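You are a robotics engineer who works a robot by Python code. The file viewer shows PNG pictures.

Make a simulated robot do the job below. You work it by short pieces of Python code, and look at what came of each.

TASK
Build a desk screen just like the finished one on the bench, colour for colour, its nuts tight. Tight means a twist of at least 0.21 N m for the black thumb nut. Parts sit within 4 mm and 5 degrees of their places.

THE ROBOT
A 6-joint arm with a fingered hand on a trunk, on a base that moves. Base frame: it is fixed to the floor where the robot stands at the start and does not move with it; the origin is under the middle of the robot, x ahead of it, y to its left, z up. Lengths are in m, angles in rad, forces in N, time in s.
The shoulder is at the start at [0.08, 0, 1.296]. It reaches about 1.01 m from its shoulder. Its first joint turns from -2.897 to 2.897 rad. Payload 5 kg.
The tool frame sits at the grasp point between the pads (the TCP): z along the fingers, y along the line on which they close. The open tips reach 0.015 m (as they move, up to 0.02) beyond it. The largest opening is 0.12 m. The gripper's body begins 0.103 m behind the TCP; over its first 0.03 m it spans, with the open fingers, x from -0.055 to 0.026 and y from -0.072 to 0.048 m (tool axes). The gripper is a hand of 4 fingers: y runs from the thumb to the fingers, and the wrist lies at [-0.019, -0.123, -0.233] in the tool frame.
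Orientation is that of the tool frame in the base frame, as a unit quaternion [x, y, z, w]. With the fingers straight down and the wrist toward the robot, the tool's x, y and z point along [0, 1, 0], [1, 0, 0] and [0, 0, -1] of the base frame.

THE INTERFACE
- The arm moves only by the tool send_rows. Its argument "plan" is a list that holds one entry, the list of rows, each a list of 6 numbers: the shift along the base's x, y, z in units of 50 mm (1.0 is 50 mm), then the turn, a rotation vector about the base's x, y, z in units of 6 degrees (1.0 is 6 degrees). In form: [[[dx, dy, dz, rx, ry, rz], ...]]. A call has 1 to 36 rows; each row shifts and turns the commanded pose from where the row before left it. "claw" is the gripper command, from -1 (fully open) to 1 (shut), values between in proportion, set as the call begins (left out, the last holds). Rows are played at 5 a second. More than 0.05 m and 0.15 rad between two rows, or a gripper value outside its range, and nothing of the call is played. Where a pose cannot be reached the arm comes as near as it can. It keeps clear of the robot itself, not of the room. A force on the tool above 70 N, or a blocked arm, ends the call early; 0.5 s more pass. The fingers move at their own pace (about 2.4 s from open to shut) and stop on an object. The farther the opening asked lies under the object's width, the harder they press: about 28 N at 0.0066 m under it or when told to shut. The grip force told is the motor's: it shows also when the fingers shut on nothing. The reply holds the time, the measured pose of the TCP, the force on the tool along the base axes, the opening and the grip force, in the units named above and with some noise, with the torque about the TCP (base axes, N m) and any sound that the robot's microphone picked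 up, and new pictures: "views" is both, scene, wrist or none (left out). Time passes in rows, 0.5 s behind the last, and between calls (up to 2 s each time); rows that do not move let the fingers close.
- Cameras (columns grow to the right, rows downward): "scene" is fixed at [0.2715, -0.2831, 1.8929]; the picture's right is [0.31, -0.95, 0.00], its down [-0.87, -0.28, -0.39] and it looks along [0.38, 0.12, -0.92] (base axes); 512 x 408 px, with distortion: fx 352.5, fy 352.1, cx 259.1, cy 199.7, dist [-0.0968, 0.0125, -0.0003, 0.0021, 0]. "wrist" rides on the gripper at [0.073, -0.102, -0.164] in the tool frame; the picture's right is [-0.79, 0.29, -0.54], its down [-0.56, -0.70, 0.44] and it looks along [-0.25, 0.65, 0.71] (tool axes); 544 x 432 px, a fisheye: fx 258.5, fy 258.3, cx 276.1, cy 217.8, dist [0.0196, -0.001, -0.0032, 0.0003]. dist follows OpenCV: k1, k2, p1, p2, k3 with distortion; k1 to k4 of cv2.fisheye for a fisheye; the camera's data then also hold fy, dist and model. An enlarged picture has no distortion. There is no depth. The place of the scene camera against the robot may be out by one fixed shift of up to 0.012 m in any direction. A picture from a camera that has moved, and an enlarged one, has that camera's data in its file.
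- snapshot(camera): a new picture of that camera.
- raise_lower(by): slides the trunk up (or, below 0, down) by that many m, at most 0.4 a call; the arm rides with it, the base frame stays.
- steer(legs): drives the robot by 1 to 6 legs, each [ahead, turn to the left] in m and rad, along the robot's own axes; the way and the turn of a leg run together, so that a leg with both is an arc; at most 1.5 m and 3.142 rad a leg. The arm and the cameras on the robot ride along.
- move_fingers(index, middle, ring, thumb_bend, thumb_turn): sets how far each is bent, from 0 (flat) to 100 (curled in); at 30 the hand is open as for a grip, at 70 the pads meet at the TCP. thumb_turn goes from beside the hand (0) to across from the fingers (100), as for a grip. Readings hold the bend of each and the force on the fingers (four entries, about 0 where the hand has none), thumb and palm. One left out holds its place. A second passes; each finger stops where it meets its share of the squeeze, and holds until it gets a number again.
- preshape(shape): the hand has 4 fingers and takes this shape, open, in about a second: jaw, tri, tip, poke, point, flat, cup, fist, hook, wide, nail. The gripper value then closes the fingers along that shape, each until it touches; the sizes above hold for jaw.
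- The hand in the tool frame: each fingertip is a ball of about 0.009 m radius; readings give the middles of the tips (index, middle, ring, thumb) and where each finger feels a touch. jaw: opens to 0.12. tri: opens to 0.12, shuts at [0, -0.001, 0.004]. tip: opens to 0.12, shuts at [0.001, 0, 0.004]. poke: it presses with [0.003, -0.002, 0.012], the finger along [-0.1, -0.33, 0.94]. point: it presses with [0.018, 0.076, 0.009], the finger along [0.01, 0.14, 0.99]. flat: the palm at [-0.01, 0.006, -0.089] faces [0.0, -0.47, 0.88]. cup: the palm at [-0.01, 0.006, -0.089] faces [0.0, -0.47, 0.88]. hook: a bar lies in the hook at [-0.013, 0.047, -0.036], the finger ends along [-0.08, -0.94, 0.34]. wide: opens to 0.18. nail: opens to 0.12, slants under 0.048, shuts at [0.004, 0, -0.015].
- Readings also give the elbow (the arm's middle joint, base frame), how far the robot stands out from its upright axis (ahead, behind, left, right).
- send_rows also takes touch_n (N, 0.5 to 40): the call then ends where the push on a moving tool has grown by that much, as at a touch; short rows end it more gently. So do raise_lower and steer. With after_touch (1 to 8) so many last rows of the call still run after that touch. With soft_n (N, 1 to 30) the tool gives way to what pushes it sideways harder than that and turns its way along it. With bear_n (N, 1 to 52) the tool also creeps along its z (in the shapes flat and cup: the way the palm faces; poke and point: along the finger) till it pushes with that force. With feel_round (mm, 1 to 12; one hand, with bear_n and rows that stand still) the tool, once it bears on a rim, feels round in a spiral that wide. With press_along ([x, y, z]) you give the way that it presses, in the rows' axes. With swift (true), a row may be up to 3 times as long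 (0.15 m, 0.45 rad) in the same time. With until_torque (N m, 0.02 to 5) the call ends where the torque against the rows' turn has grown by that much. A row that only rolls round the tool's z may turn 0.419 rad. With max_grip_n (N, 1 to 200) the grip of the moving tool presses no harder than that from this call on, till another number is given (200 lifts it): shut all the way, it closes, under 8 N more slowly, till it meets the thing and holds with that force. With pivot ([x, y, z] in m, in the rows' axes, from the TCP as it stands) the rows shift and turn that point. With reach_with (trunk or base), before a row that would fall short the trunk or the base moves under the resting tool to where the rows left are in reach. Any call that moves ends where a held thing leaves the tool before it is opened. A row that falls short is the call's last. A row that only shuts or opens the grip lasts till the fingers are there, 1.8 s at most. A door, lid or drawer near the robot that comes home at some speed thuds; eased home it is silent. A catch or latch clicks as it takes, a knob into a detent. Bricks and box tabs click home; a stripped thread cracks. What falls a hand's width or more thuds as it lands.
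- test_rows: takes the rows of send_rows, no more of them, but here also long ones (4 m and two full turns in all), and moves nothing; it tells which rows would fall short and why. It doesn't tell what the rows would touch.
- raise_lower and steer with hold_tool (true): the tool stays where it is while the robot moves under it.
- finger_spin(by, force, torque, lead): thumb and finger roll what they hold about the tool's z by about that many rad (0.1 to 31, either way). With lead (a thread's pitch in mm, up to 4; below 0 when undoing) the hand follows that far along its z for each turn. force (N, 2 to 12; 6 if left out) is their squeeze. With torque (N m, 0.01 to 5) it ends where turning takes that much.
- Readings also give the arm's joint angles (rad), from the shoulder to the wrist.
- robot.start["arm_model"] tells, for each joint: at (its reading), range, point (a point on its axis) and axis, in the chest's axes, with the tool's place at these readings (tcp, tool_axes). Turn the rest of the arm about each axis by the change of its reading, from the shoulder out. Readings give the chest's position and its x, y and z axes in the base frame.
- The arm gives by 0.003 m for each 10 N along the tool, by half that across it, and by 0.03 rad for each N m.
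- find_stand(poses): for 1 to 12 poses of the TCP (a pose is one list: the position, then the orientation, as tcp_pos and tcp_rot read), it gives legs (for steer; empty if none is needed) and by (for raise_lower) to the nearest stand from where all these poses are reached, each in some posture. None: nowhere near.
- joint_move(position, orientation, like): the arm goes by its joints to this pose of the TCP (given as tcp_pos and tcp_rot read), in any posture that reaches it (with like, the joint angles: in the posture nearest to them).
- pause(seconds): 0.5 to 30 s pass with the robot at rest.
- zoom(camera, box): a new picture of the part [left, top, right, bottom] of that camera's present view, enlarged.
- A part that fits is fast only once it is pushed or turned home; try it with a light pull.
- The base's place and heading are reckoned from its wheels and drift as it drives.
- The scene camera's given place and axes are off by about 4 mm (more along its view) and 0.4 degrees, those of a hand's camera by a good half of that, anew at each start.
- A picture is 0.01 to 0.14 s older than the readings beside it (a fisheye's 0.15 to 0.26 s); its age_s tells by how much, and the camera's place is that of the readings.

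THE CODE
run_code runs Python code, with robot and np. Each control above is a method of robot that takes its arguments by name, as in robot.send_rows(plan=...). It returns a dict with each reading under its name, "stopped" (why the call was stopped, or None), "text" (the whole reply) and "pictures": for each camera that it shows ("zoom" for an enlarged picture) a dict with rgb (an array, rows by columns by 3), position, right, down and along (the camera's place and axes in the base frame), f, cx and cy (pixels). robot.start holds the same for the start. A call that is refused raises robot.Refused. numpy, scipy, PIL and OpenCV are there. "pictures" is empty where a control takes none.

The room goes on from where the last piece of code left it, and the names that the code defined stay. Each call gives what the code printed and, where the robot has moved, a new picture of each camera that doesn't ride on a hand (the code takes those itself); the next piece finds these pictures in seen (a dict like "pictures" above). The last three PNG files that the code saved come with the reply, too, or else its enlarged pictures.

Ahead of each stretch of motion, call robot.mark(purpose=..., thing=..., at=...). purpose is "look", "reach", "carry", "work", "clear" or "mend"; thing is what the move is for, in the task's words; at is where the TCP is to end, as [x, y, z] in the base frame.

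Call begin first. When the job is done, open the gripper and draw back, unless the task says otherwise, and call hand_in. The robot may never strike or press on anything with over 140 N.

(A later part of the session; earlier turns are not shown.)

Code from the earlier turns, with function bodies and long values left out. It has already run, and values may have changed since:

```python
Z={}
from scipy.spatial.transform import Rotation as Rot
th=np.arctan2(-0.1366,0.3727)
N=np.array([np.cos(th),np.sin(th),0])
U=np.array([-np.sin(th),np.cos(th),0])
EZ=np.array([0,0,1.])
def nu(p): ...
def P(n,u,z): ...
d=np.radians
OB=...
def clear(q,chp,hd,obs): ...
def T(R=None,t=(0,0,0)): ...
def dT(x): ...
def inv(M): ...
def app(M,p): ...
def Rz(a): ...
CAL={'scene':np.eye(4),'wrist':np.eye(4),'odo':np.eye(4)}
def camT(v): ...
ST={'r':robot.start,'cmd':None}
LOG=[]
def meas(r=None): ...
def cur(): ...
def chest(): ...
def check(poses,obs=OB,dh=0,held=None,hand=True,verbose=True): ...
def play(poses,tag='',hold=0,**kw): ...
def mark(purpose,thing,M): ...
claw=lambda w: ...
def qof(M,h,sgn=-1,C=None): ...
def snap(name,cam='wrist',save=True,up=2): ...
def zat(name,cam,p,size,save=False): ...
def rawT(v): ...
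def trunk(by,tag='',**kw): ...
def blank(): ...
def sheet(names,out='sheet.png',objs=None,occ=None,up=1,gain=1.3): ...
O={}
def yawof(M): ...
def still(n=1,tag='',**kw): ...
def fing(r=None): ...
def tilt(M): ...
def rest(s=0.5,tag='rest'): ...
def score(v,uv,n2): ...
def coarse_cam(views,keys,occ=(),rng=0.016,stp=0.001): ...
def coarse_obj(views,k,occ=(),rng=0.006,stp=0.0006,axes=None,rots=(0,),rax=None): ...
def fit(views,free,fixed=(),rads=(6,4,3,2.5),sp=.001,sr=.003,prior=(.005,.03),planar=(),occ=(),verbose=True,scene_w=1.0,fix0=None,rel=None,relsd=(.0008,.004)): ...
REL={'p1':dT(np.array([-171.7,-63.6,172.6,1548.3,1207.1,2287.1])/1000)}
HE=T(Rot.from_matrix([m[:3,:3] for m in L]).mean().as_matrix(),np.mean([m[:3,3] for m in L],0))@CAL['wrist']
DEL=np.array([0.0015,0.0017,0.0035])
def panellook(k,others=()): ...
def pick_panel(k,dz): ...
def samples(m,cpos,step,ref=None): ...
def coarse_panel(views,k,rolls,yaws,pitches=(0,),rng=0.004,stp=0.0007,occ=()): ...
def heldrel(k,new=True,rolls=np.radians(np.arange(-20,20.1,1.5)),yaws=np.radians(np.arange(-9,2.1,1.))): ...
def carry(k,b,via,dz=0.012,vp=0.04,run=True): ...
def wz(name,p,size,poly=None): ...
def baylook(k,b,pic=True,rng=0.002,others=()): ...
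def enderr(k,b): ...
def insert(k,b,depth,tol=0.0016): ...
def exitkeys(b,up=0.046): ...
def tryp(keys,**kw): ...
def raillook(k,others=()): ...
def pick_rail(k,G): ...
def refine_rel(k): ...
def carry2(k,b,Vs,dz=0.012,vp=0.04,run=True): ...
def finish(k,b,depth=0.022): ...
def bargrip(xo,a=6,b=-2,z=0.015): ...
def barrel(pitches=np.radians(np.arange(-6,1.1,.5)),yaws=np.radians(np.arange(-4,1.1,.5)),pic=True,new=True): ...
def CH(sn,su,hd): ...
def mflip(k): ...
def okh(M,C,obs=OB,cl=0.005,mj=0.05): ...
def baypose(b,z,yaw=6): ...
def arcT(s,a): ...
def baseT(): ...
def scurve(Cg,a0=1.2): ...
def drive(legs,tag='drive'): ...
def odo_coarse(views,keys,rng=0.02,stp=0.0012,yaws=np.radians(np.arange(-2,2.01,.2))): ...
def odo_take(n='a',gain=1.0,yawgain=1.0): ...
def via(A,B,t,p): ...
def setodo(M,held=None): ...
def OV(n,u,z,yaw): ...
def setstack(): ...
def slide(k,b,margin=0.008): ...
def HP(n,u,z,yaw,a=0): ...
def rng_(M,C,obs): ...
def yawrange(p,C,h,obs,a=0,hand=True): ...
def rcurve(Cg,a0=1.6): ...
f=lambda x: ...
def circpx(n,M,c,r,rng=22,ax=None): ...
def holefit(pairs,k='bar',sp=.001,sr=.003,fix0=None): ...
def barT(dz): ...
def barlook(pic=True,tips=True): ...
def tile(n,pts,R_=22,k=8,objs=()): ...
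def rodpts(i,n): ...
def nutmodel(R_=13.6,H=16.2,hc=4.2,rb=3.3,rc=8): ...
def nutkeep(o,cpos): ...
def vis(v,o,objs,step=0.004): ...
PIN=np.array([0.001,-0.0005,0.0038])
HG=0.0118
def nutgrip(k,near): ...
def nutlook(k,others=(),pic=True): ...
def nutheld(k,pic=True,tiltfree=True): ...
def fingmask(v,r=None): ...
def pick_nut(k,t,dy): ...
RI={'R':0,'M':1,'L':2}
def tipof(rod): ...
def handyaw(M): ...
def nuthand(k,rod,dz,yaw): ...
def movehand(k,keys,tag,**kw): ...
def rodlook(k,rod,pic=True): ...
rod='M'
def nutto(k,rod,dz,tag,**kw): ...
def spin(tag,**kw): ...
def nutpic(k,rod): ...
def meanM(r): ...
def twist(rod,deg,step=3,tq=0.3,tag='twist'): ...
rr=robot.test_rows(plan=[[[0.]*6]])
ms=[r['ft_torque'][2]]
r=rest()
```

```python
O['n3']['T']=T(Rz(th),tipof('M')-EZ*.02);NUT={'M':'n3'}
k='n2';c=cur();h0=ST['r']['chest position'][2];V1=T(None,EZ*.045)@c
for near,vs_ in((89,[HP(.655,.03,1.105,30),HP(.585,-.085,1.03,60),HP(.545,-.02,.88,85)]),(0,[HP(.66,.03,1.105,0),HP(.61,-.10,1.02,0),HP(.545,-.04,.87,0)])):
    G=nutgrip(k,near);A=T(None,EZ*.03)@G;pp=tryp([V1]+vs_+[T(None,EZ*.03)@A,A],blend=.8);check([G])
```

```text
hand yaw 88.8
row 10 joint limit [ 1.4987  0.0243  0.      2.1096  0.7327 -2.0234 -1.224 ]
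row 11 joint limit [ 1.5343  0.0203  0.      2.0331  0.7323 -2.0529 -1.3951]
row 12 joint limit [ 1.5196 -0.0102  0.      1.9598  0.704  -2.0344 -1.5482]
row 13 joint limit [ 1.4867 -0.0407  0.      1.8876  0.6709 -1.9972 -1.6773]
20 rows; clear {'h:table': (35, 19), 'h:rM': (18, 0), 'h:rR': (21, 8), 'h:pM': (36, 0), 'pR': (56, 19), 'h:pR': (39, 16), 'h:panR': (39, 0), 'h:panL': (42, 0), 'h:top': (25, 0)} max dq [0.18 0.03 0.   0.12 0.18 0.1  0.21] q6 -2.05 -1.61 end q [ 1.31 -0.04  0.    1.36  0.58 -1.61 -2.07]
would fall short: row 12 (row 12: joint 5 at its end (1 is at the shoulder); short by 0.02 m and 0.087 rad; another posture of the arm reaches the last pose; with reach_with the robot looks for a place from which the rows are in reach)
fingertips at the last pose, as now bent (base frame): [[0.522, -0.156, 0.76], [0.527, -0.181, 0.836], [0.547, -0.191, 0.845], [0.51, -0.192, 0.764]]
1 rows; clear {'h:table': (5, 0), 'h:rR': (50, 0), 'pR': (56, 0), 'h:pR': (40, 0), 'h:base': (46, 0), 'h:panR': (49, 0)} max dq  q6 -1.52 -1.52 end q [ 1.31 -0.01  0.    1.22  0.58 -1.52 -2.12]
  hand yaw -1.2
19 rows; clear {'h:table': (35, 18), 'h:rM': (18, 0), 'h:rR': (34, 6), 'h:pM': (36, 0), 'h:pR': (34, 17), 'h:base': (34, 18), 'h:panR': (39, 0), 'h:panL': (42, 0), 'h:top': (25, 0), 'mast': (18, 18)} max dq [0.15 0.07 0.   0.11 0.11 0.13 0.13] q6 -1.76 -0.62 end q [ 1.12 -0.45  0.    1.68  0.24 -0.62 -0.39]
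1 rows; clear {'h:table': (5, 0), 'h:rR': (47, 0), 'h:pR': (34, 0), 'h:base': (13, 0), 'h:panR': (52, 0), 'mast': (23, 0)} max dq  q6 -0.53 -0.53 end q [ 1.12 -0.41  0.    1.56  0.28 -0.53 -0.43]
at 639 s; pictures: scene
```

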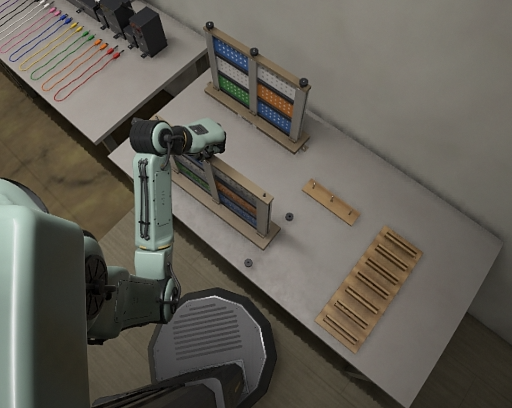

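```python
G=nutgrip(k,0);A=T(None,EZ*.03)@G
for vs_ in([HP(.645,.08,1.105,0),HP(.555,-.01,1.06,0),HP(.54,.01,.88,0)],[HP(.65,.05,1.105,0),HP(.57,-.06,1.04,0),HP(.54,-.01,.87,0)]):
    pp=tryp([V1]+vs_+[T(None,EZ*.03)@A,A],blend=.8)
```

```text
hand yaw -1.2
18 rows; clear {'h:table': (35, 17), 'h:rM': (17, 0), 'h:rR': (21, 6), 'h:pM': (36, 0), 'h:pR': (30, 10), 'h:base': (34, 17), 'h:panR': (38, 0), 'h:panL': (42, 0), 'h:top': (24, 0), 'mast': (17, 15)} max dq [0.14 0.08 0.   0.13 0.1  0.13 0.12] q6 -1.77 -0.62 end q [ 1.12 -0.45  0.    1.68  0.24 -0.62 -0.39]
18 rows; clear {'h:table': (35, 17), 'h:rM': (18, 0), 'h:rR': (22, 6), 'h:pM': (36, 0), 'h:pR': (34, 16), 'h:base': (34, 17), 'h:panR': (39, 0), 'h:panL': (43, 0), 'h:top': (25, 0), 'mast': (18, 16)} max dq [0.15 0.07 0.   0.13 0.11 0.13 0.13] q6 -1.76 -0.62 end q [ 1.12 -0.45  0.    1.68  0.24 -0.62 -0.39]
at 639 s; pictures: scene
```

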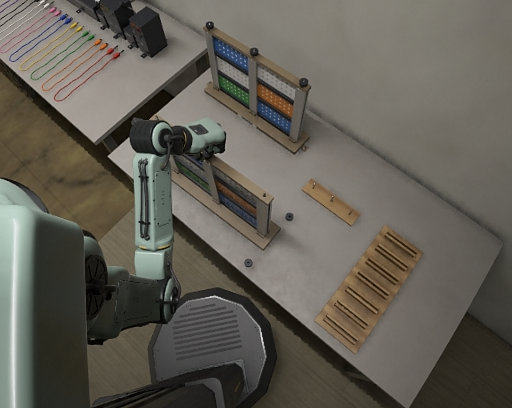

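```python
pp=tryp([V1,HP(.645,.08,1.11,0),HP(.555,-.012,1.065,0),HP(.54,.01,.88,0),T(None,EZ*.03)@A,A],blend=.8)
if pp:
    mark('clear','thumb nut',V1);r=still(1,'open',claw=claw(.040));fing()
    mark('reach','thumb nut',G);r=play(pp,'over n2',hold=2);fing()
    t,dy=nutlook(k,[(P(.61,.12,.74),150)])
```

```text
18 rows; clear {'h:table': (35, 17), 'h:rM': (18, 0), 'h:rR': (25, 6), 'h:pM': (36, 0), 'h:pR': (31, 10), 'h:base': (34, 17), 'h:panR': (38, 0), 'h:panL': (42, 0), 'h:top': (25, 0), 'mast': (17, 15)} max dq [0.14 0.08 0.   0.13 0.1  0.13 0.12] q6 -1.77 -0.62 end q [ 1.12 -0.45  0.    1.68  0.24 -0.62 -0.39]
open t641.0 nuz [0.658  0.2383 1.0602]  err mm [0.  1.3 0.6] mrad [-1.  1. -5.] F [ 0.1  0.6 -0.9] M [-0.02 -0.02 -0.04] w 0.0422 g 0.1 h 1.5333 stop: None
   ff [0.0, 0.0, 0.0, 0.1, 0.0, 0.0] bend [56.0, 94.0, 95.0, 56.0, 100.0] tips [[0.3, 29.7, 4.7], [-10.5, -4.0, -57.3], [-33.0, -7.9, -66.0], [0.3, -31.4, 3.1]] []
over n2 t645.1 nuz [0.5427 0.0124 0.7655]  err mm [ 1.4 -0.5 -0.7] mrad [-8.  3. -3.] F [0.1 0.1 0.6] M [-0.01 -0.    0.  ] w 0.0422 g 0.0 h 1.5333 stop: None
   ff [0.0, 0.0, 0.0, 0.0, 0.0, 0.0] bend [56.0, 93.0, 95.0, 56.0, 100.0] tips [[0.3, 29.7, 4.7], [-11.6, -4.8, -56.5], [-33.0, -7.9, -66.0], [0.3, -31.4, 3.1]] []
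  fix [-1.   2.3  2.1 -1.2 -1.3 -1.9] d [ 0.   0.3 -7. ] sd [ 0.3  0.3 16.6]
   a/n2:37/66 e0/base:22/65
  nut from pinch (tool) [-0.  -1.4 27. ] flats off by -0.4 hand by camera [ 2.1  0.5 -3. ]
at 645 s; pictures: scene, sheet.png
```

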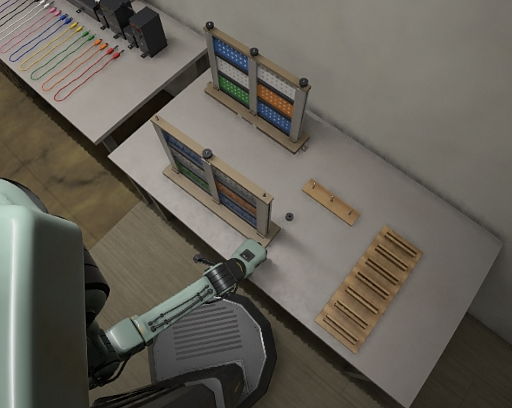

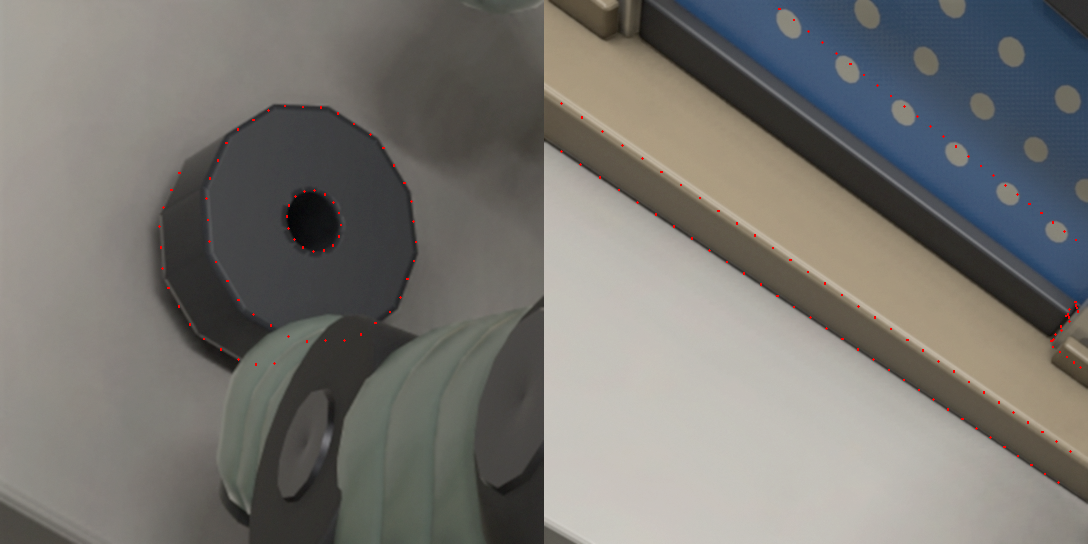

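```python
t=np.array([-0.5,-1.4,28.2])
ok=pick_nut(k,t,0);print(ok)
if ok:
    nutheld(k)
    rod='L';c=cur();H=nuthand(k,rod,0.020,50)
    keys=[T(None,EZ*.12-U*.004)@c,HP(.555,-.012,1.065,3),HP(.645,.08,1.115,15),HP(.66,.30,1.115,38),T(None,EZ*.008-U*.03)@H,H]
    pp=tryp(keys,blend=.8)
```

```text
down t646.9 nuz [0.5408 0.0126 0.7393]  err mm [0.9 0.2 0.5] mrad [-8.  3. -3.] F [ 0.3 -0.1 -0.6] M [-0.04  0.01 -0.02] w 0.0422 g 0.2 h 1.5333 stop: None
   ff [0.0, 0.0, 0.1, 0.1, 0.1, 0.0] bend [56.0, 93.0, 95.0, 56.0, 100.0] tips [[0.3, 29.7, 4.7], [-11.6, -4.8, -56.5], [-33.0, -7.9, -66.0], [0.3, -31.4, 3.1]] []
  nut from pinch [-0.1  1.1  0.8]
pinch t649.0 nuz [0.5406 0.0127 0.7393]  err mm [0.7 0.3 0.5] mrad [-8.  3. -3.] F [ 0.2  0.7 -0.1] M [ 0.01 -0.02  0.01] w 0.0233 g 12.2 h 1.5333 stop: None
   ff [10.3, 0.0, 0.1, 0.1, 10.5, 0.0] bend [63.0, 99.0, 100.0, 62.0, 100.0] tips [[0.4, 20.4, 4.3], [-10.6, -4.1, -67.1], [-33.0, -7.0, -75.2], [-0.1, -19.6, 3.4]] ['touch: [[0.0005, 0.0131, 0.0051], -, -, [0.0007, -0.0136, 0.0031]]']
True
  fix [ 0.  0.  0.  0.  0. -0.] d [ -0.    0.   -0.    3.4   9.6 -29.1] sd [ 0.3  0.2  0.5  8.5 12.6 19.6]
   a/n2:29/46
  nut from pinch (tool) [ 0.1 -1.1  0.8] axis in tool (deg) [ 0.5 -0.4] tilt [ 0.49 -0.1 ]
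23 rows; clear {'h:table': (18, 0), 'h:rL': (34, 21), 'h:rM': (48, 15), 'h:rR': (28, 10), 'h:pR': (31, 6), 'h:base': (21, 0), 'h:panR': (54, 0), 'h:top': (28, 7), 'mast': (19, 1)} max dq [0.11 0.09 0.   0.14 0.03 0.14 0.06] q6 -1.76 -0.57 end q [ 0.15  0.3   0.    1.93  0.09 -1.58 -0.13]
at 649 s; pictures: scene, before.png, sheet.png
```

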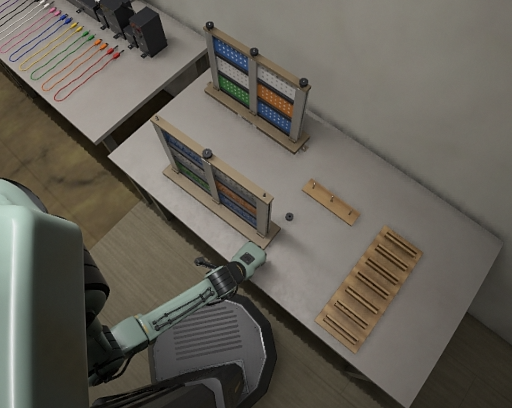

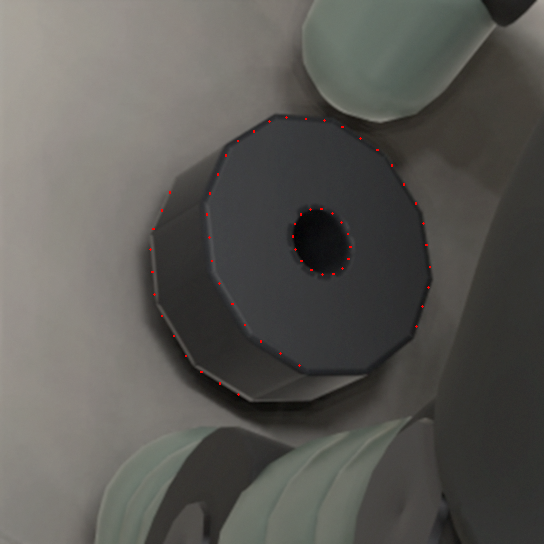

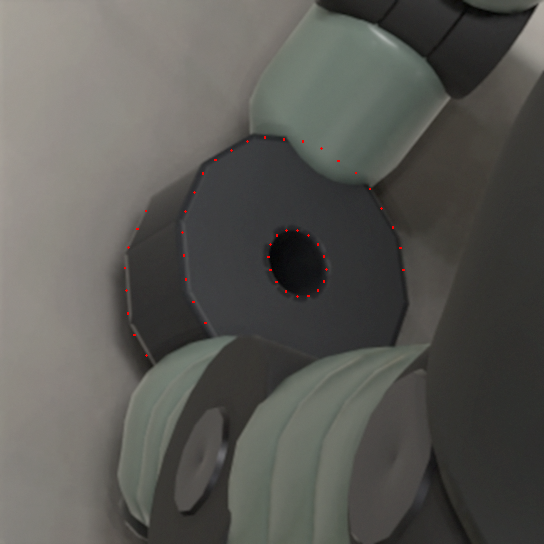

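```python
mark('carry','thumb nut',nuthand(k,rod,-.016,50))
r=movehand(k,keys,'over rod',blend=0.8,hold=2);fing()
e=rodlook(k,rod)
S_=tile('b',rodpts(2,'b'),70,3);S_.save('tiles.png')
```

```text
over rod t654.2 nuz [0.6604 0.4421 1.099 ]  err mm [-0.2  1.2  0.2] mrad [ -6.   1. -12.] F [-0.5 -0.3 -0.4] M [-0.05 -0.02 -0.02] w 0.0232 g 12.1 h 1.5333 stop: None
   ff [10.0, 0.0, 0.1, 0.0, 10.1, 0.0] bend [63.0, 100.0, 100.0, 62.0, 100.0] tips [[0.4, 20.4, 4.3], [-11.2, -1.6, -69.5], [-32.9, -5.0, -77.5], [-0.1, -19.6, 3.4]] ['touch: [[0.001, 0.013, 0.0047], -, -, [0.0008, -0.013, 0.0032]]']
  fix [-3.2 -3.1  2.2  2.5  2.  -1. ] d [] sd []
   b/bar:19/42 b/p1:15/41 eM/bar:33/36 f/bar:47/66 f/base:52/93 f/p1:88/138
  fix [-0. -0. -0.  0. -0.  0.] d [-0.  -0.1 -0.   7.1 -1.1 -2.8] sd [ 0.3  0.2  0.5  8.2 11.9 22. ]
   a/n2:22/46
  bore-tip (n,u,up) [-0.95  4.95 20.3 ] tilt [ 0.67 -0.06] | from pinch [-0.1 -0.7  0.8] axis in tool [ 0.9 -0.3] | hand by camera [-0.4  5.7 -0.2]
at 654 s; pictures: scene, sheet.png, tiles.png
```

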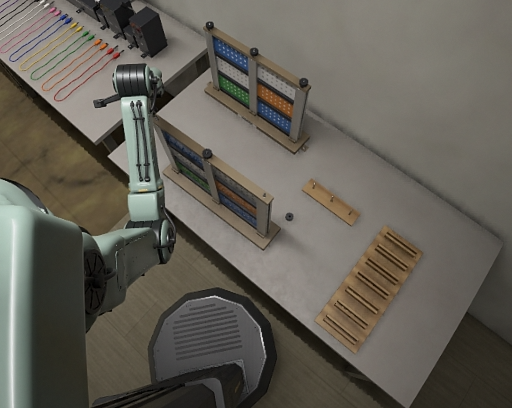

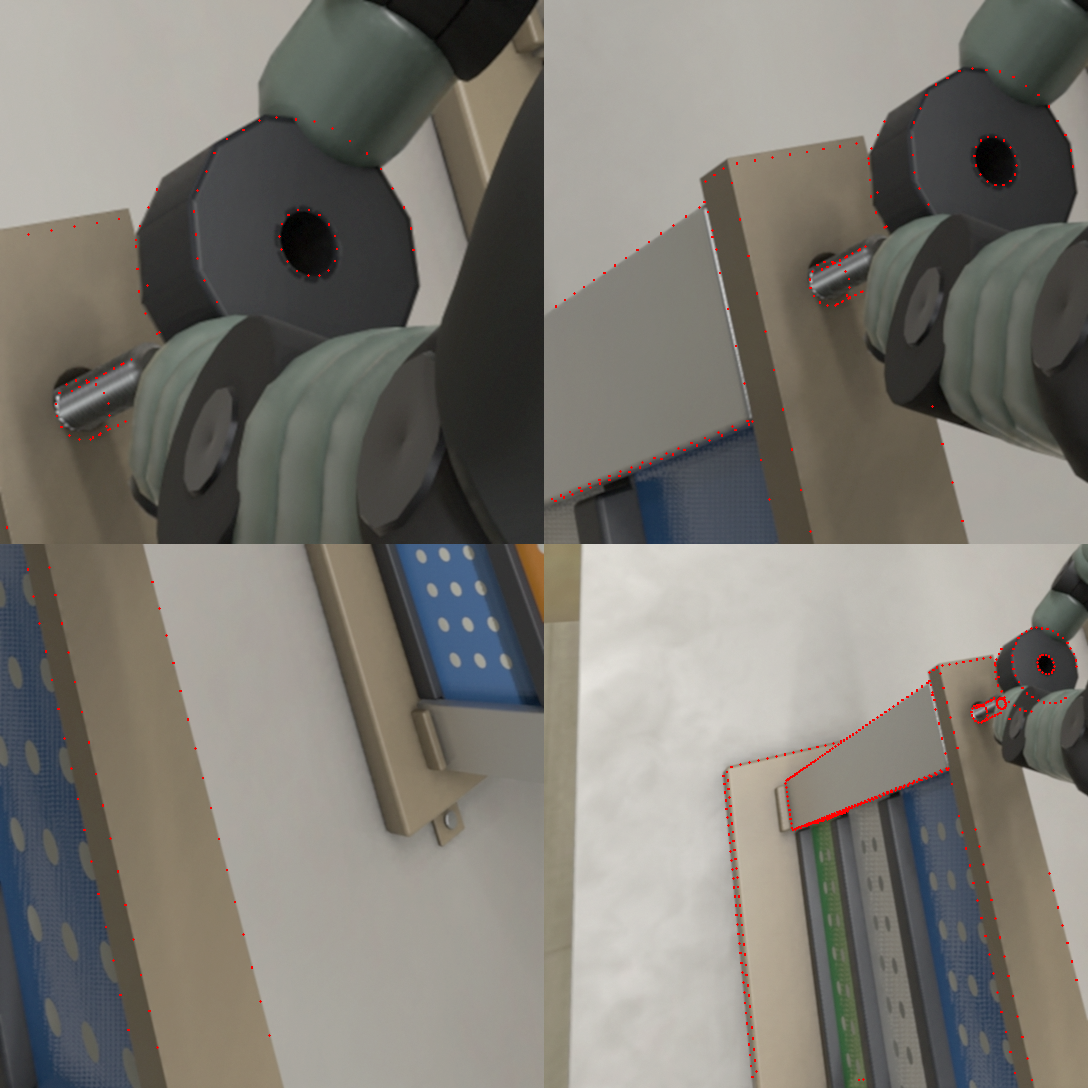

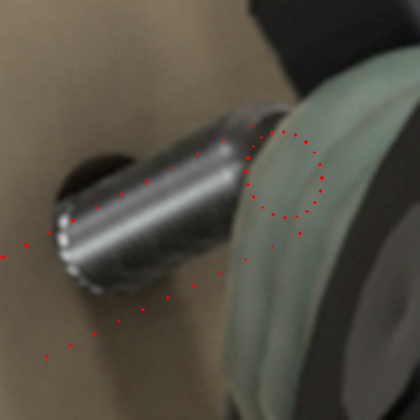

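```python
Bm=O['base']
O['rods']=dict(kind='rods',T=Bm['T'].copy(),m=dict(E=np.zeros((0,2,3)),B=np.zeros((0,2,3)),C=Bm['m']['C'].copy(),rods=Bm['m']['rods'].copy()))
def camfit(vs,rod,k,verbose=False):
    ks=['bar','base','p1','p2','p3'];occ=['n1','n2','n3','b1','w1','L2','R1','o','w2']
    x=coarse_cam(vs,ks,occ);x=fit(vs,[],ks,fix0=x,occ=occ,sp=.0015,verbose=False)
    # slide the camera sideways for the best fit of rod and bar alone
    v=Z['b'];Tc=camT(v);Tn=Tc@inv(dT(x));pts=[vis(v,O[j],[O[i] for i in['bar']+occ],0.002) for j in('rods','bar')]
    g=np.arange(-.003,.0031,.0001);A_,B_=[q.ravel() for q in np.meshgrid(g,g)];sh=A_[:,None]*N+B_[:,None]*U;sc=0
    for j,(pl,uv,t2) in zip(('rods','bar'),pts):
        if not len(pl):continue
        qq=(app(O[j]['T'],pl)[None]-sh[:,None,:]-Tc[:3,3])@Tc[:3,:3]
        sc=sc+score(v,np.stack([v['f']*qq[...,0]/qq[...,2]+v['cx'],v['f']*qq[...,1]/qq[...,2]+v['cy']],-1),np.c_[-t2[:,1],t2[:,0]])
    s_=sh[sc.argmax()];F=inv(Tn)@T(None,s_)@Tc;x=np.r_[F[:3,3],Rot.from_matrix(F[:3,:3]).as_rotvec()]
    x=fit(vs,[],['bar','rods'],fix0=x,occ=occ+['p1','p2','p3'],rads=(3,2.5),sp=.0015,verbose=verbose) if False else x
    for n_ in vs:Z[n_]['fix']=dT(x)
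    if verbose:print('  slid by',(nu(s_)*1000).round(1))
    return x
def rodlook(k,rod,pic=True,new=True):
    tp=tipof(rod)
    if new:
        ST['wv']=snap('v',save=False);M=camT(ST['wv'])@REL[k];O[k]['T']=M
        v=zat('a','wrist',app(M,O[k]['c']),64);fingmask(v)
        v=zat('b','wrist',tp-EZ*.016,84);fingmask(v)
        vs=['b']
        for j in [j for j in 'LMR' if j!=rod]:
            q=tipof(j)-EZ*.02;Tc=camT(ST['wv']);dv=(q-Tc[:3,3])/np.linalg.norm(q-Tc[:3,3])
            if dv@Tc[:3,2]>0.45:wz('e'+j,q,90);vs.append('e'+j)
        wz('f',tp-EZ*.12-N*.01,170);vs.append('f');ST['vs']=vs
    vs=ST['vs'];x=camfit(vs,rod,k,True);Z['a']['fix']=Z['b']['fix'];O[k]['T']=camT('a')@REL[k]
    x=camfit(vs,rod,k,True);Z['a']['fix']=Z['b']['fix'];O[k]['T']=camT('a')@REL[k]
    coarse_obj(['a'],k,rng=0.003,stp=0.0003,axes=(N,U),rots=np.radians(np.arange(-14,15,2.)))
    Fx=Z['a']['fix'].copy();od=Z['a']['odo'].copy();Z['a']['odo']=camT('a')@inv(rawT(Z['a'])@CAL['wrist'])
    fit(['a'],[k],[],rads=(7,5,4,3),prior=(.0007,.03),sp=1e-5,sr=1e-5,verbose=False);REL[k]=inv(camT('a'))@O[k]['T']
    Z['a']['odo']=od;Z['a']['fix']=Fx
    Mt=camT('a')@inv(HE)@T(None,DEL);A_=inv(Mt)@O[k]['T'];e=nu(O[k]['T'][:3,3]-tp)*1000
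    print('  bore-tip (n,u,up)',e.round(2),'tilt',tilt(O[k]['T']),'| from pinch',((app(A_,[0,0,HG])-PIN)*1000).round(1),'axis in tool',np.degrees(-A_[:2,2]).round(1),'| hand by camera',(nu((camT('a')@inv(HE))[:3,3]-cur()[:3,3])*1000).round(1))
    if pic:sheet(['a','b'],objs=[O[j] for j in[k,'bar','rods']]);tile('b',rodpts(RI[rod],'b'),70,3).save('tiles.png')
    else:blank()
    return e
e=rodlook(k,rod)
```

```text
slid by [-0.1 -0.3 -0. ]
  slid by [-0.1 -0.3 -0. ]
  bore-tip (n,u,up) [-0.66  3.7  19.8 ] tilt [ 0.65 -0.5 ] | from pinch [-0.1 -0.5  0.9] axis in tool [ 0.9 -0.1] | hand by camera [-0.2  4.2 -0.7]
at 654 s; pictures: sheet.png, tiles.png
```

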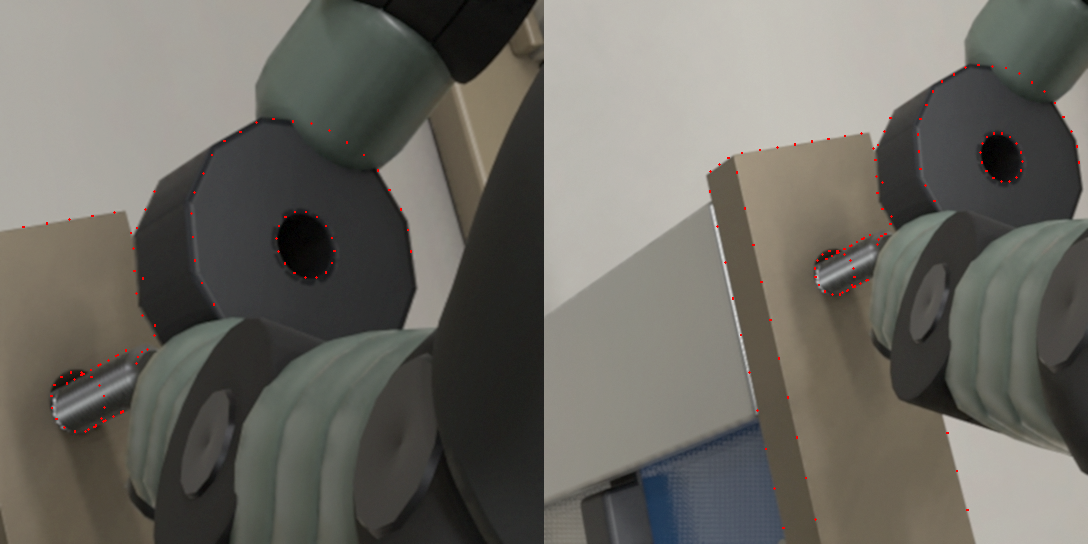

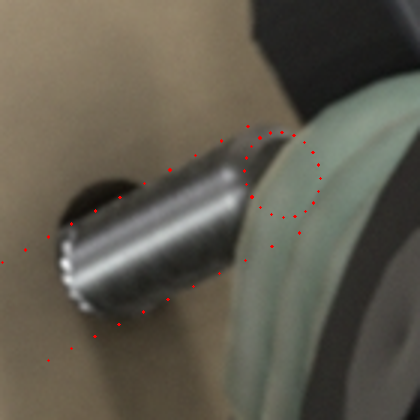

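```python
r=nutto(k,rod,.003,'align',vp=0.006,acc=1,blend=.3,hold=3);fing()
e=rodlook(k,rod)
```

```text
align t655.7 nuz [0.6617 0.4379 1.0818]  err mm [ 0.4  0.7 -0.1] mrad [ -6.   1. -12.] F [-0.3  0.2  0.2] M [-0.    0.01  0.02] w 0.0232 g 12.2 h 1.5333 stop: None
   ff [10.1, 0.1, 0.1, 0.0, 10.1, 0.0] bend [63.0, 100.0, 100.0, 62.0, 100.0] tips [[0.4, 20.4, 4.3], [-11.2, -1.6, -69.5], [-32.9, -5.0, -77.5], [-0.1, -19.6, 3.4]] ['touch: [[0.0014, 0.0125, 0.0046], -, -, [0.0016, -0.0129, 0.0025]]']
  slid by [ 0.1 -0.   0. ]
  slid by [-0.  -0.1 -0. ]
  bore-tip (n,u,up) [ 0.68 -0.45  2.79] tilt [ 0.8  -0.08] | from pinch [-0.1 -0.6  0.9] axis in tool [ 0.8 -0.4] | hand by camera [ 0.5  3.9 -0.9]
at 656 s; pictures: scene, sheet.png, tiles.png
```

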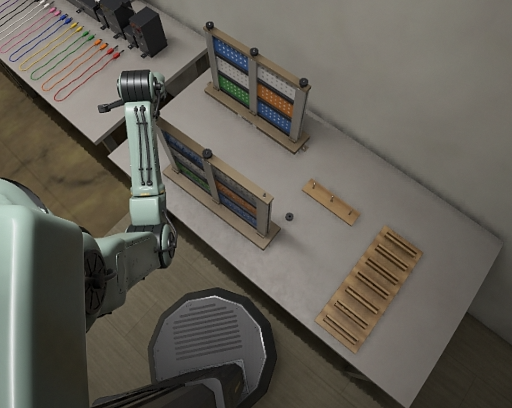

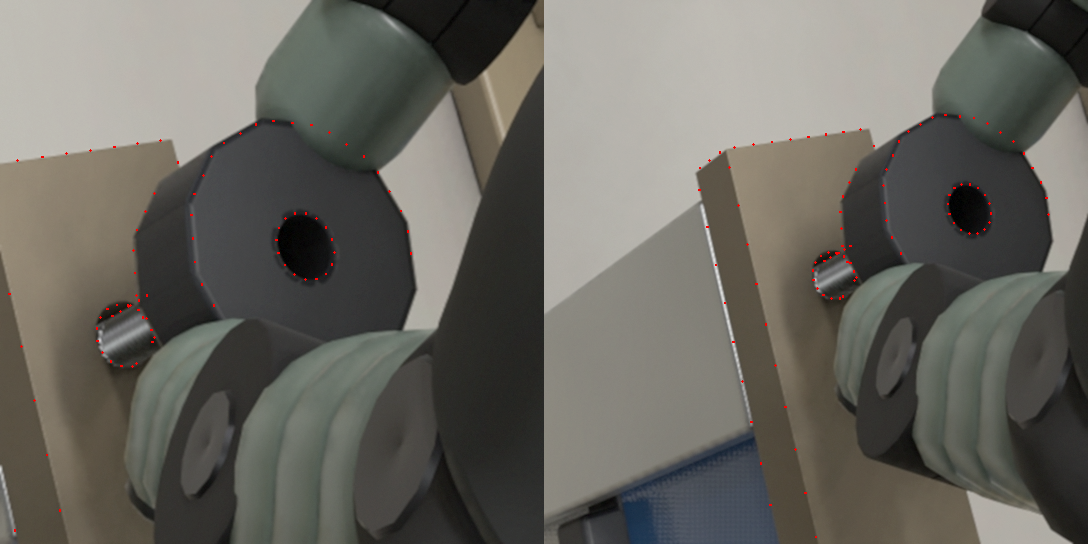

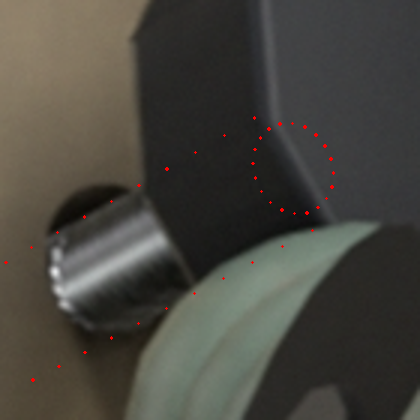

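```python
z0=(CAL['odo']@meas())[2,3]
r=trunk(-0.023,'onto rod',touch_n=3);fing();print('went',(z0-(CAL['odo']@meas())[2,3])*1000)
e=rodlook(k,rod)
```

```text
onto rod t657.7 nuz [0.6601 0.4381 1.0628]  F [ 0.2 -0.2  1. ] M [ 0.02  0.03 -0.01] w 0.0231 g 12.2 h 1.5136 stop: the force on the tool changed by as much as was asked; the commanded pose is now the measured one
   ff [10.5, 0.0, 0.0, 0.1, 10.5, 0.0] bend [63.0, 100.0, 100.0, 62.0, 100.0] tips [[0.4, 20.4, 4.3], [-11.2, -1.6, -69.5], [-32.9, -5.0, -77.5], [-0.1, -19.6, 3.4]] ['touch: [[0.0013, 0.0131, 0.0048], -, -, [0.0008, -0.0135, 0.003]]']
went 19.000000000000128
  slid by [-0.  -0.1 -0. ]
  slid by [-0.  -0.1 -0. ]
  bore-tip (n,u,up) [  0.52  -0.1  -16.81] tilt [-0.48 -0.07] | from pinch [-0.2 -1.1  0.9] axis in tool [-0.2  0.3] | hand by camera [ 1.6  3.7 -1.3]
at 658 s; pictures: scene, sheet.png, tiles.png
```

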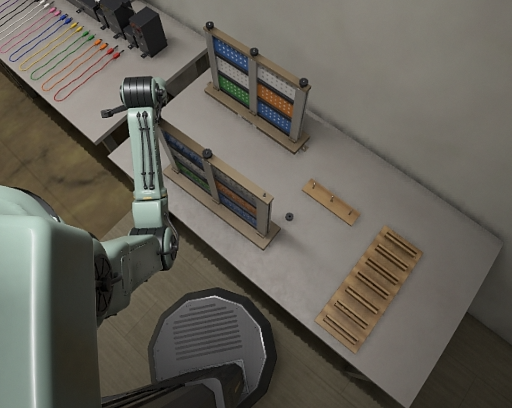

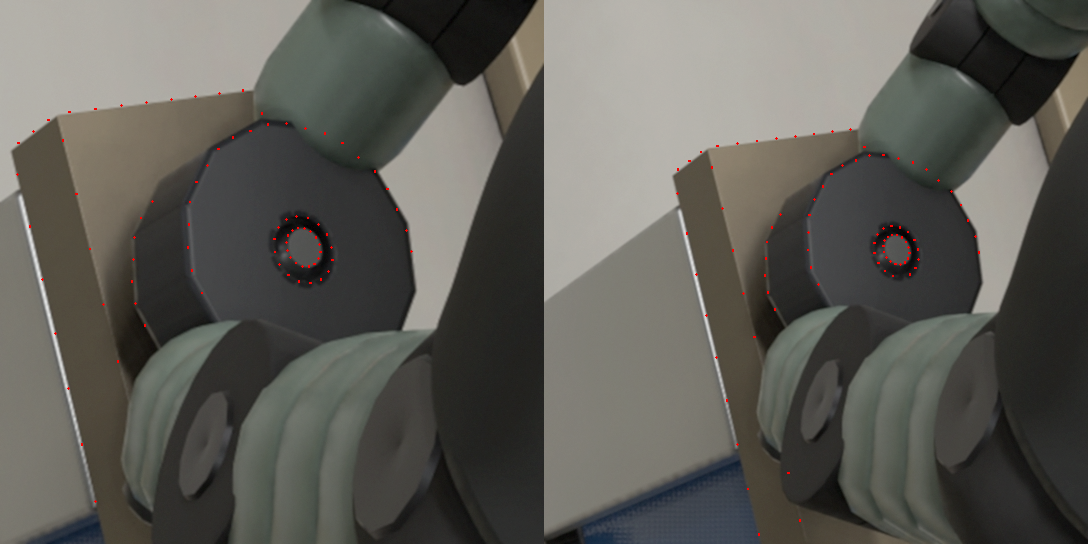

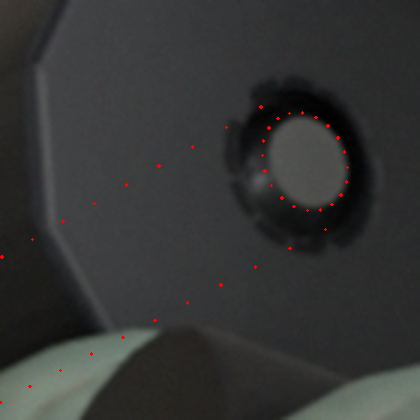

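```python
def nutpic(k,rod,z0=None):
    ST['wv']=snap('v',save=False);tp=tipof(rod)
    v=zat('a','wrist',tp-EZ*.008,70);fingmask(v);v=zat('b','wrist',tp-EZ*.025,100);fingmask(v);vs=['b']
    for j in [j for j in 'LMR' if j!=rod]:
        q=tipof(j)-EZ*.02;Tc=camT(ST['wv']);dv=(q-Tc[:3,3])/np.linalg.norm(q-Tc[:3,3])
        if dv@Tc[:3,2]>0.45:wz('e'+j,q,90);vs.append('e'+j)
    wz('f',tp-EZ*.12-N*.01,170);vs.append('f')
    O[k]['T']=T(Rz(th+d(yawof(O[k]['T']))),np.r_[tp[:2],O[k]['T'][2,3] if z0 is None else tp[2]+z0])
    camfit(vs,rod,k);Z['a']['fix']=Z['b']['fix']
    Tc=camT('a');side=np.cross(EZ,tp-Tc[:3,3]);side/=np.linalg.norm(side)
    coarse_obj(['a'],k,rng=0.004,stp=0.00015,axes=(EZ,side*.3),rots=np.radians(np.arange(-14,15,2.)))
    Mt=Tc@inv(HE)@T(None,DEL);t=(app(inv(Mt)@O[k]['T'],[0,0,HG])-PIN)*1000;dy=(yawof(O[k]['T'])-handyaw(Mt)+15)%30-15
    print('  nut bottom-tip',(nu(O[k]['T'][:3,3]-tp)*1000).round(2),'flats off %.0f'%dy,'from pinch',t.round(1),'hand yaw %.1f'%handyaw(Mt))
    sheet(['a','b'],objs=[O[j] for j in[k,'bar','rods']]);return t,dy
mark('work','thumb nut',T(None,-EZ*.0035)@cur())
r=spin('spin',by=21,force=6,lead=1.0)
t,dy=nutpic(k,rod,-.0195)
```

```text
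spin t735.9 nuz [0.6569 0.4505 1.0595]  F [ 0.5 -0.6 -0.5] M [-0.01 -0.01  0.01] w 0.036 g 0.0 h 1.5136 stop: None
   ff [0.1, 0.0, 0.1, 0.0, 0.0, 0.0] bend [57.0, 93.0, 95.0, 58.0, 100.0] tips [[-0.5, 27.4, 5.0], [-11.8, -4.2, -55.1], [-32.6, -8.9, -65.3], [0.8, -27.7, 4.0]] []
    ['mean force: [0.43, 1.75, 0.41]', 'fingers rolled: 20.996', 'strokes: 30']
  nut bottom-tip [  0.06   0.08 -20.05] flats off 0 from pinch [-10.1   1.    0.1] hand yaw 1.5
at 736 s; pictures: scene, sheet.png
```

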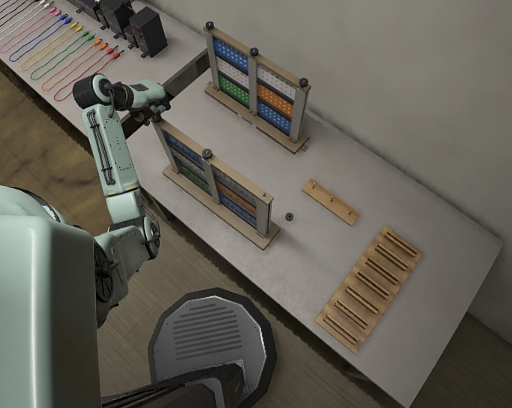

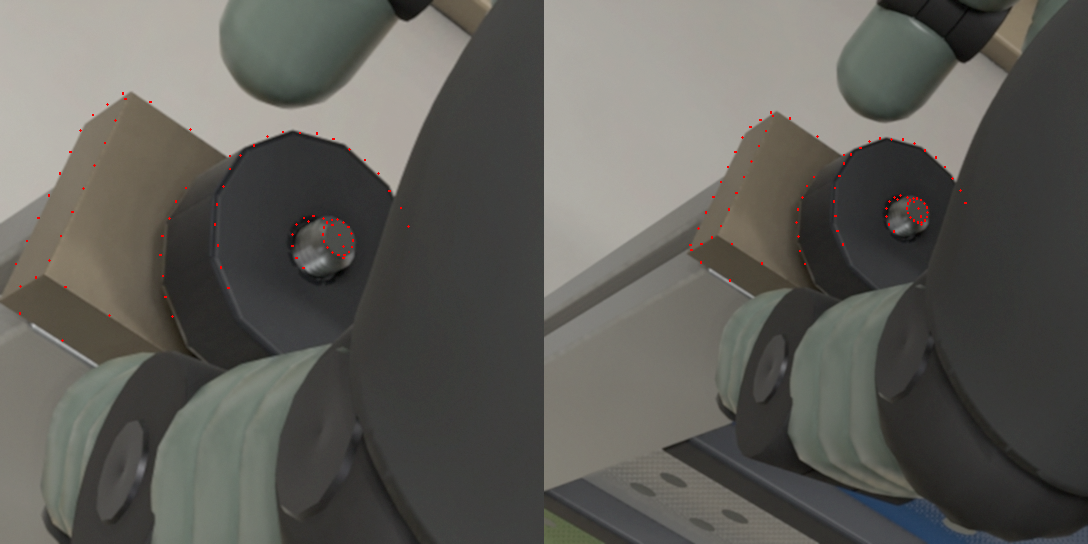

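```python
def turned(M,deg): pv=app(M,DEL+PIN);return T(None,pv)@T(Rz(d(deg)))@T(None,-pv)@M
H=turned(HP(.6599,.4375,1.0594,50),11);c=cur();V=via(c,H,.25,H[:3,3]+P(-.0005,.003,.001))
pp=tryp([V,H],vp=.008,vr=.14,blend=.5,acc=2)
mark('reach','thumb nut',H)
r=play(pp,'centre',claw=claw(.040),max_grip_n=200,hold=2);fing()
t,dy=nutpic(k,rod,-.02)
```

```text
10 rows; clear {'h:rL': (11, 8), 'h:pL': (24, 7), 'h:panL': (24, 8), 'h:top': (11, 8)} max dq [0.04 0.02 0.   0.03 0.1  0.04 0.13] q6 -1.68 -1.53 end q [ 0.2   0.29  0.    1.87  0.24 -1.56 -0.33]
centre t738.4 nuz [0.6607 0.436  1.0604]  err mm [ 0.4 -1.7  1. ] mrad [ 4. -4. -2.] F [ 0.1 -0.5  0.1] M [-0.05 -0.01  0.01] w 0.0392 g 0.1 h 1.5136 stop: None
   ff [0.1, 0.0, 0.0, 0.0, 0.0, 0.0] bend [56.0, 93.0, 95.0, 57.0, 100.0] tips [[1.1, 29.5, 5.1], [-11.8, -4.2, -55.1], [-32.6, -8.9, -65.3], [-0.6, -29.8, 3.3]] []
  nut bottom-tip [  0.1   -0.19 -20.25] flats off -9 from pinch [1.3 0.8 2. ] hand yaw 61.0
at 738 s; pictures: scene, sheet.png
```

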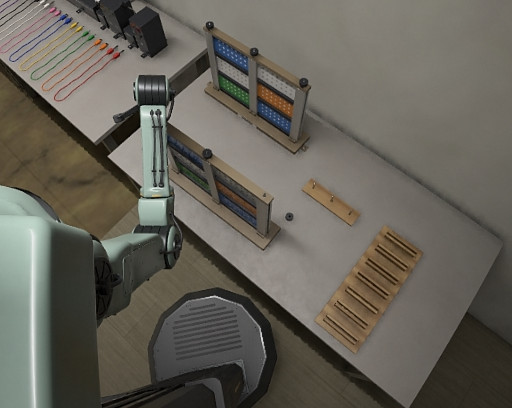

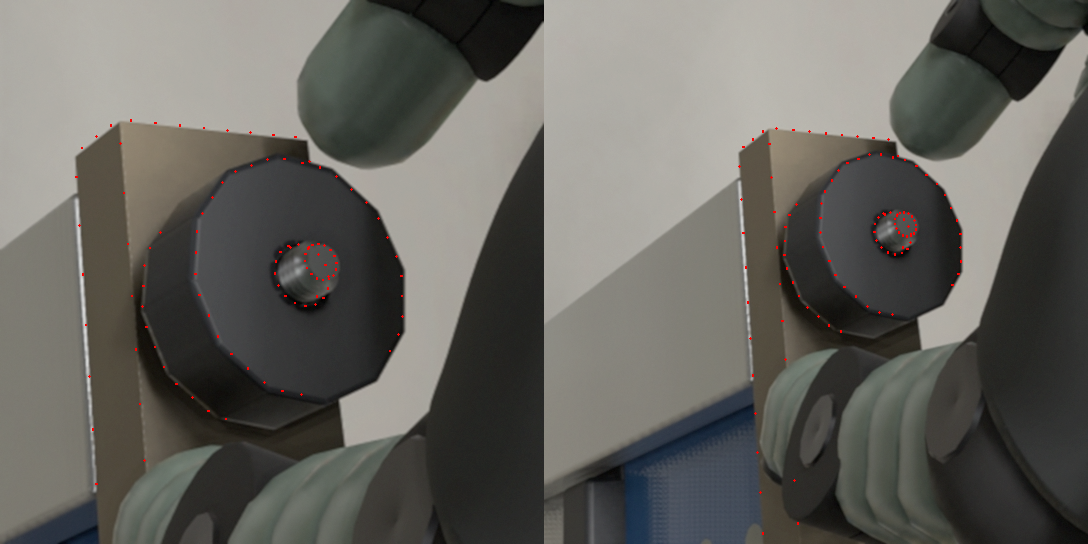

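```python
def pinch_twist(t,dy,deg=60,tq=0.33):
    c=cur();G=T(None,c[:3,:3]@(np.array([t[0],t[1]+.5,max(t[2]-1.2,0)])/1000))@turned(c,dy)
    mark('work','thumb nut',G)
    r=play([via(c,G,.6,c[:3,3]+.6*(G[:3,3]-c[:3,3])),G],'pinch',hold=3,claw=1.0,max_grip_n=200);fing()
    if r['finger_force']<15:return r
    ST['wv']=snap('v',save=False);zat('a2','wrist',tipof(rod)-EZ*.008,70)
    r=twist(rod,deg,step=2.5,tq=tq);m0=r['ft_torque'][2];r=rest();print('torque held',m0,r['ft_torque'][2])
    ST['wv']=snap('v',save=False);zat('a3','wrist',tipof(rod)-EZ*.008,70);sheet(['a2','a3']);return r
r=pinch_twist(t,dy)
```

```text
pinch t739.9 nuz [0.6597 0.4378 1.0578]  err mm [ 0.1 -1.6 -0.8] mrad [ 4. -1.  0.] F [-0.9  0.4  0.5] M [0.01 0.01 0.13] w 0.0217 g 28.1 h 1.5136 stop: None
   ff [25.7, 0.1, 0.0, 0.0, 26.0, 0.0] bend [63.0, 96.0, 98.0, 63.0, 100.0] tips [[1.0, 19.4, 4.0], [-11.0, -4.2, -61.9], [-33.5, -8.1, -71.2], [-1.1, -21.2, 2.6]] ['touch: [[-0.0002, 0.0146, 0.0036], -, -, [0.0003, -0.0135, 0.0025]]']
twist t746.6 nuz [0.6591 0.4399 1.0581]  err mm [ 2.3  0.4 -0.5] mrad [ 8. -6. 10.] F [6.2 1.7 0.3] M [ 0.06 -0.11  0.4 ] w 0.0199 g 28.2 h 1.5142 stop: None
   ff [31.2, 0.1, 0.0, 0.0, 25.3, 0.0] bend [63.0, 100.0, 100.0, 63.0, 100.0] tips [[2.8, 18.7, 4.9], [-12.4, -2.0, -68.6], [-33.0, -5.5, -77.9], [1.3, -19.2, 3.3]] ['touch: [[0.0022, 0.0142, 0.0053], -, -, [0.0017, -0.0124, 0.0031]]']
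  hand turned 59.4 deg ['stands out: [0.694, 0.296, 0.338, 0.338]']
rest t747.1 nuz [0.6591 0.4399 1.0581]  err mm [ 2.3  0.4 -0.5] mrad [ 8. -6.  9.] F [ 5.6  0.8 -0.6] M [ 0.04 -0.08  0.37] w 0.0199 g 28.0 h 1.5142 stop: None
torque held 0.4 0.37
at 747 s; pictures: scene, sheet.png
```

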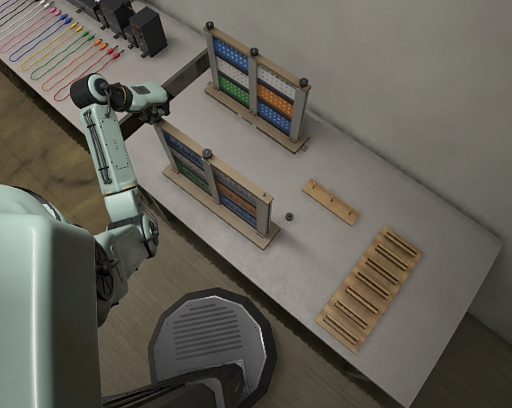

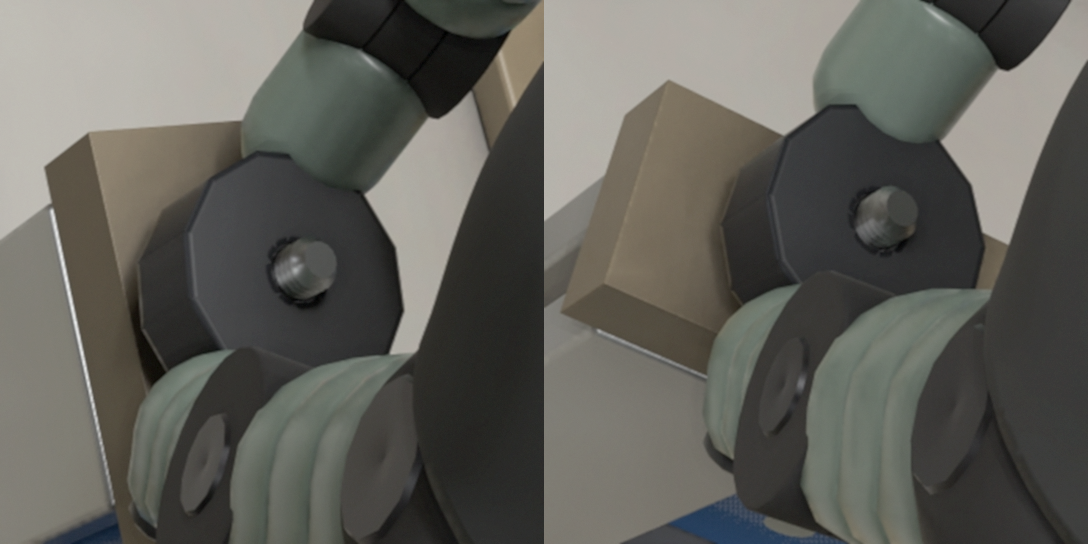

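```python
print([l for x in LOG[-4:] for l in x['text'].split('\n') if 'sound' in l.lower() or 'heard' in l.lower()])
O['n2']['T']=T(Rz(th),tipof('L')-EZ*.02);NUT['L']='n2'
k='n1';c=cur();h0=ST['r']['chest position'][2];V1=T(None,EZ*.045)@c
G=nutgrip(k,53);print(okh(G,chest()),qof(G,h0))
hg=1.47;A=T(None,EZ*(.03+h0-hg))@G
keys=[V1,HP(.72,.25,1.11,15),HP(.765,.0,1.07,40),HP(.768,-.02,.92,52),A]
pp=tryp(keys,blend=.9);check([G],dh=hg-h0);check([T(None,EZ*.03)@G],dh=hg-h0)
```

```text
[]
  hand yaw 52.9
(np.float64(1.14), np.float64(1.5)) [ 1.1772  0.3516  0.      0.7923  0.7229 -1.036  -1.5856]
21 rows; clear {'h:rL': (16, 0), 'h:rM': (44, 6), 'rR': (47, 20), 'h:pL': (35, 0), 'pR': (31, 20), 'h:panL': (37, 0), 'top': (30, 19), 'h:top': (23, 0)} max dq [0.12 0.05 0.   0.11 0.12 0.09 0.14] q6 -1.82 -1.26 end q [ 1.18  0.25  0.    1.18  0.64 -1.26 -1.39]
1 rows; clear {'h:table': (5, 0), 'rR': (47, 0), 'pR': (31, 0), 'h:base': (31, 0), 'top': (51, 0)} max dq  q6 -1.18 -1.18 end q [ 1.18  0.28  0.    1.05  0.66 -1.18 -1.46]
1 rows; clear {'h:table': (35, 0), 'rR': (47, 0), 'pR': (31, 0), 'h:base': (42, 0), 'top': (52, 0)} max dq  q6 -1.26 -1.26 end q [ 1.18  0.25  0.    1.18  0.64 -1.26 -1.39]
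at 747 s; pictures: scene
```

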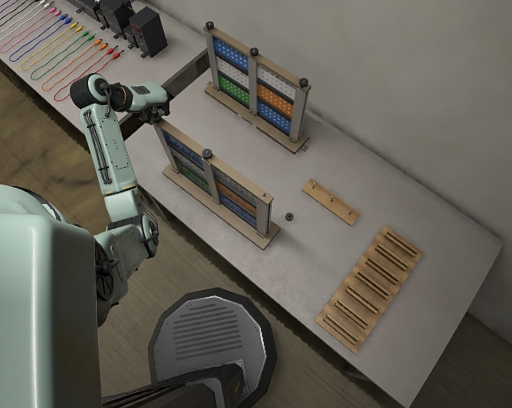

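```python
check([G]);Cc_=chest();cl=clear(qof(G,h0),Cc_[:3,3],np.arctan2(Cc_[1,0],Cc_[0,0]),OB);print(cl)
if cl[0]>0.02:
    hg=h0;A=T(None,EZ*.03)@G;keys[-1]=A
pp=tryp(keys,blend=.9)
if pp:
    mark('clear','thumb nut',V1);r=still(1,'open',claw=claw(.040));fing()
    mark('reach','thumb nut',G);r=play(pp,'over n1',hold=2 if hg==h0 else 0);fing()
    if hg!=h0 and not r['stopped']:r=trunk(hg-h0,'down');rest()
    t,dy=nutlook(k,[(P(.70,.06,.74),130)])
```

```text
1 rows; clear {'h:table': (5, 0), 'rR': (47, 0), 'pR': (31, 0), 'h:base': (31, 0), 'top': (50, 0)} max dq  q6 -1.04 -1.04 end q [ 1.18  0.35  0.    0.79  0.72 -1.04 -1.59]
(np.float64(0.031252061598706124), 'pR')
22 rows; clear {'h:table': (35, 21), 'h:rL': (16, 0), 'h:rM': (44, 6), 'rR': (47, 21), 'h:pL': (35, 0), 'pR': (31, 21), 'h:base': (42, 21), 'h:panL': (37, 0), 'top': (36, 18), 'h:top': (23, 0)} max dq [0.12 0.05 0.   0.14 0.12 0.1  0.14] q6 -1.82 -1.13 end q [ 1.18  0.3   0.    0.97  0.68 -1.13 -1.49]
open t749.2 nuz [0.6591 0.4391 1.0583]  err mm [ 2.3 -0.5 -0.3] mrad [ 7. -8.  7.] F [-0.6 -0.3  0.2] M [ 0.01 -0.01 -0.01] w 0.043 g 0.1 h 1.5145 stop: None
   ff [0.0, 0.0, 0.1, 0.0, 0.0, 0.0] bend [56.0, 93.0, 95.0, 55.0, 100.0] tips [[0.2, 29.6, 5.1], [-11.9, -5.1, -56.3], [-33.5, -7.7, -66.1], [0.0, -30.3, 2.8]] []
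over n1 t754.1 nuz [0.7627 0.0013 0.7667]  err mm [ 0.7 -0.5  0.5] mrad [ 4.  1. -3.] F [-0.6 -0.1  0.7] M [-0.01 -0.01 -0.04] w 0.0428 g 0.1 h 1.5145 stop: None
   ff [0.0, 0.0, 0.0, 0.0, 0.0, 0.0] bend [56.0, 93.0, 95.0, 55.0, 100.0] tips [[0.2, 29.6, 5.1], [-11.9, -5.1, -56.3], [-33.5, -7.7, -66.1], [0.0, -30.3, 2.8]] []
  fix [-0.2 -0.4  1.3 -2.1  0.  -0. ] d [-0.4  0.4 27.6] sd [ 0.2  0.3 14.1]
   a/n1:50/66 e0/n1:17/18 e0/p3:28/89
  nut from pinch (tool) [ 1.1 -1.3 30.4] flats off by -0.1 hand by camera [2.4 0.1 0.4]
at 754 s; pictures: scene, sheet.png
```

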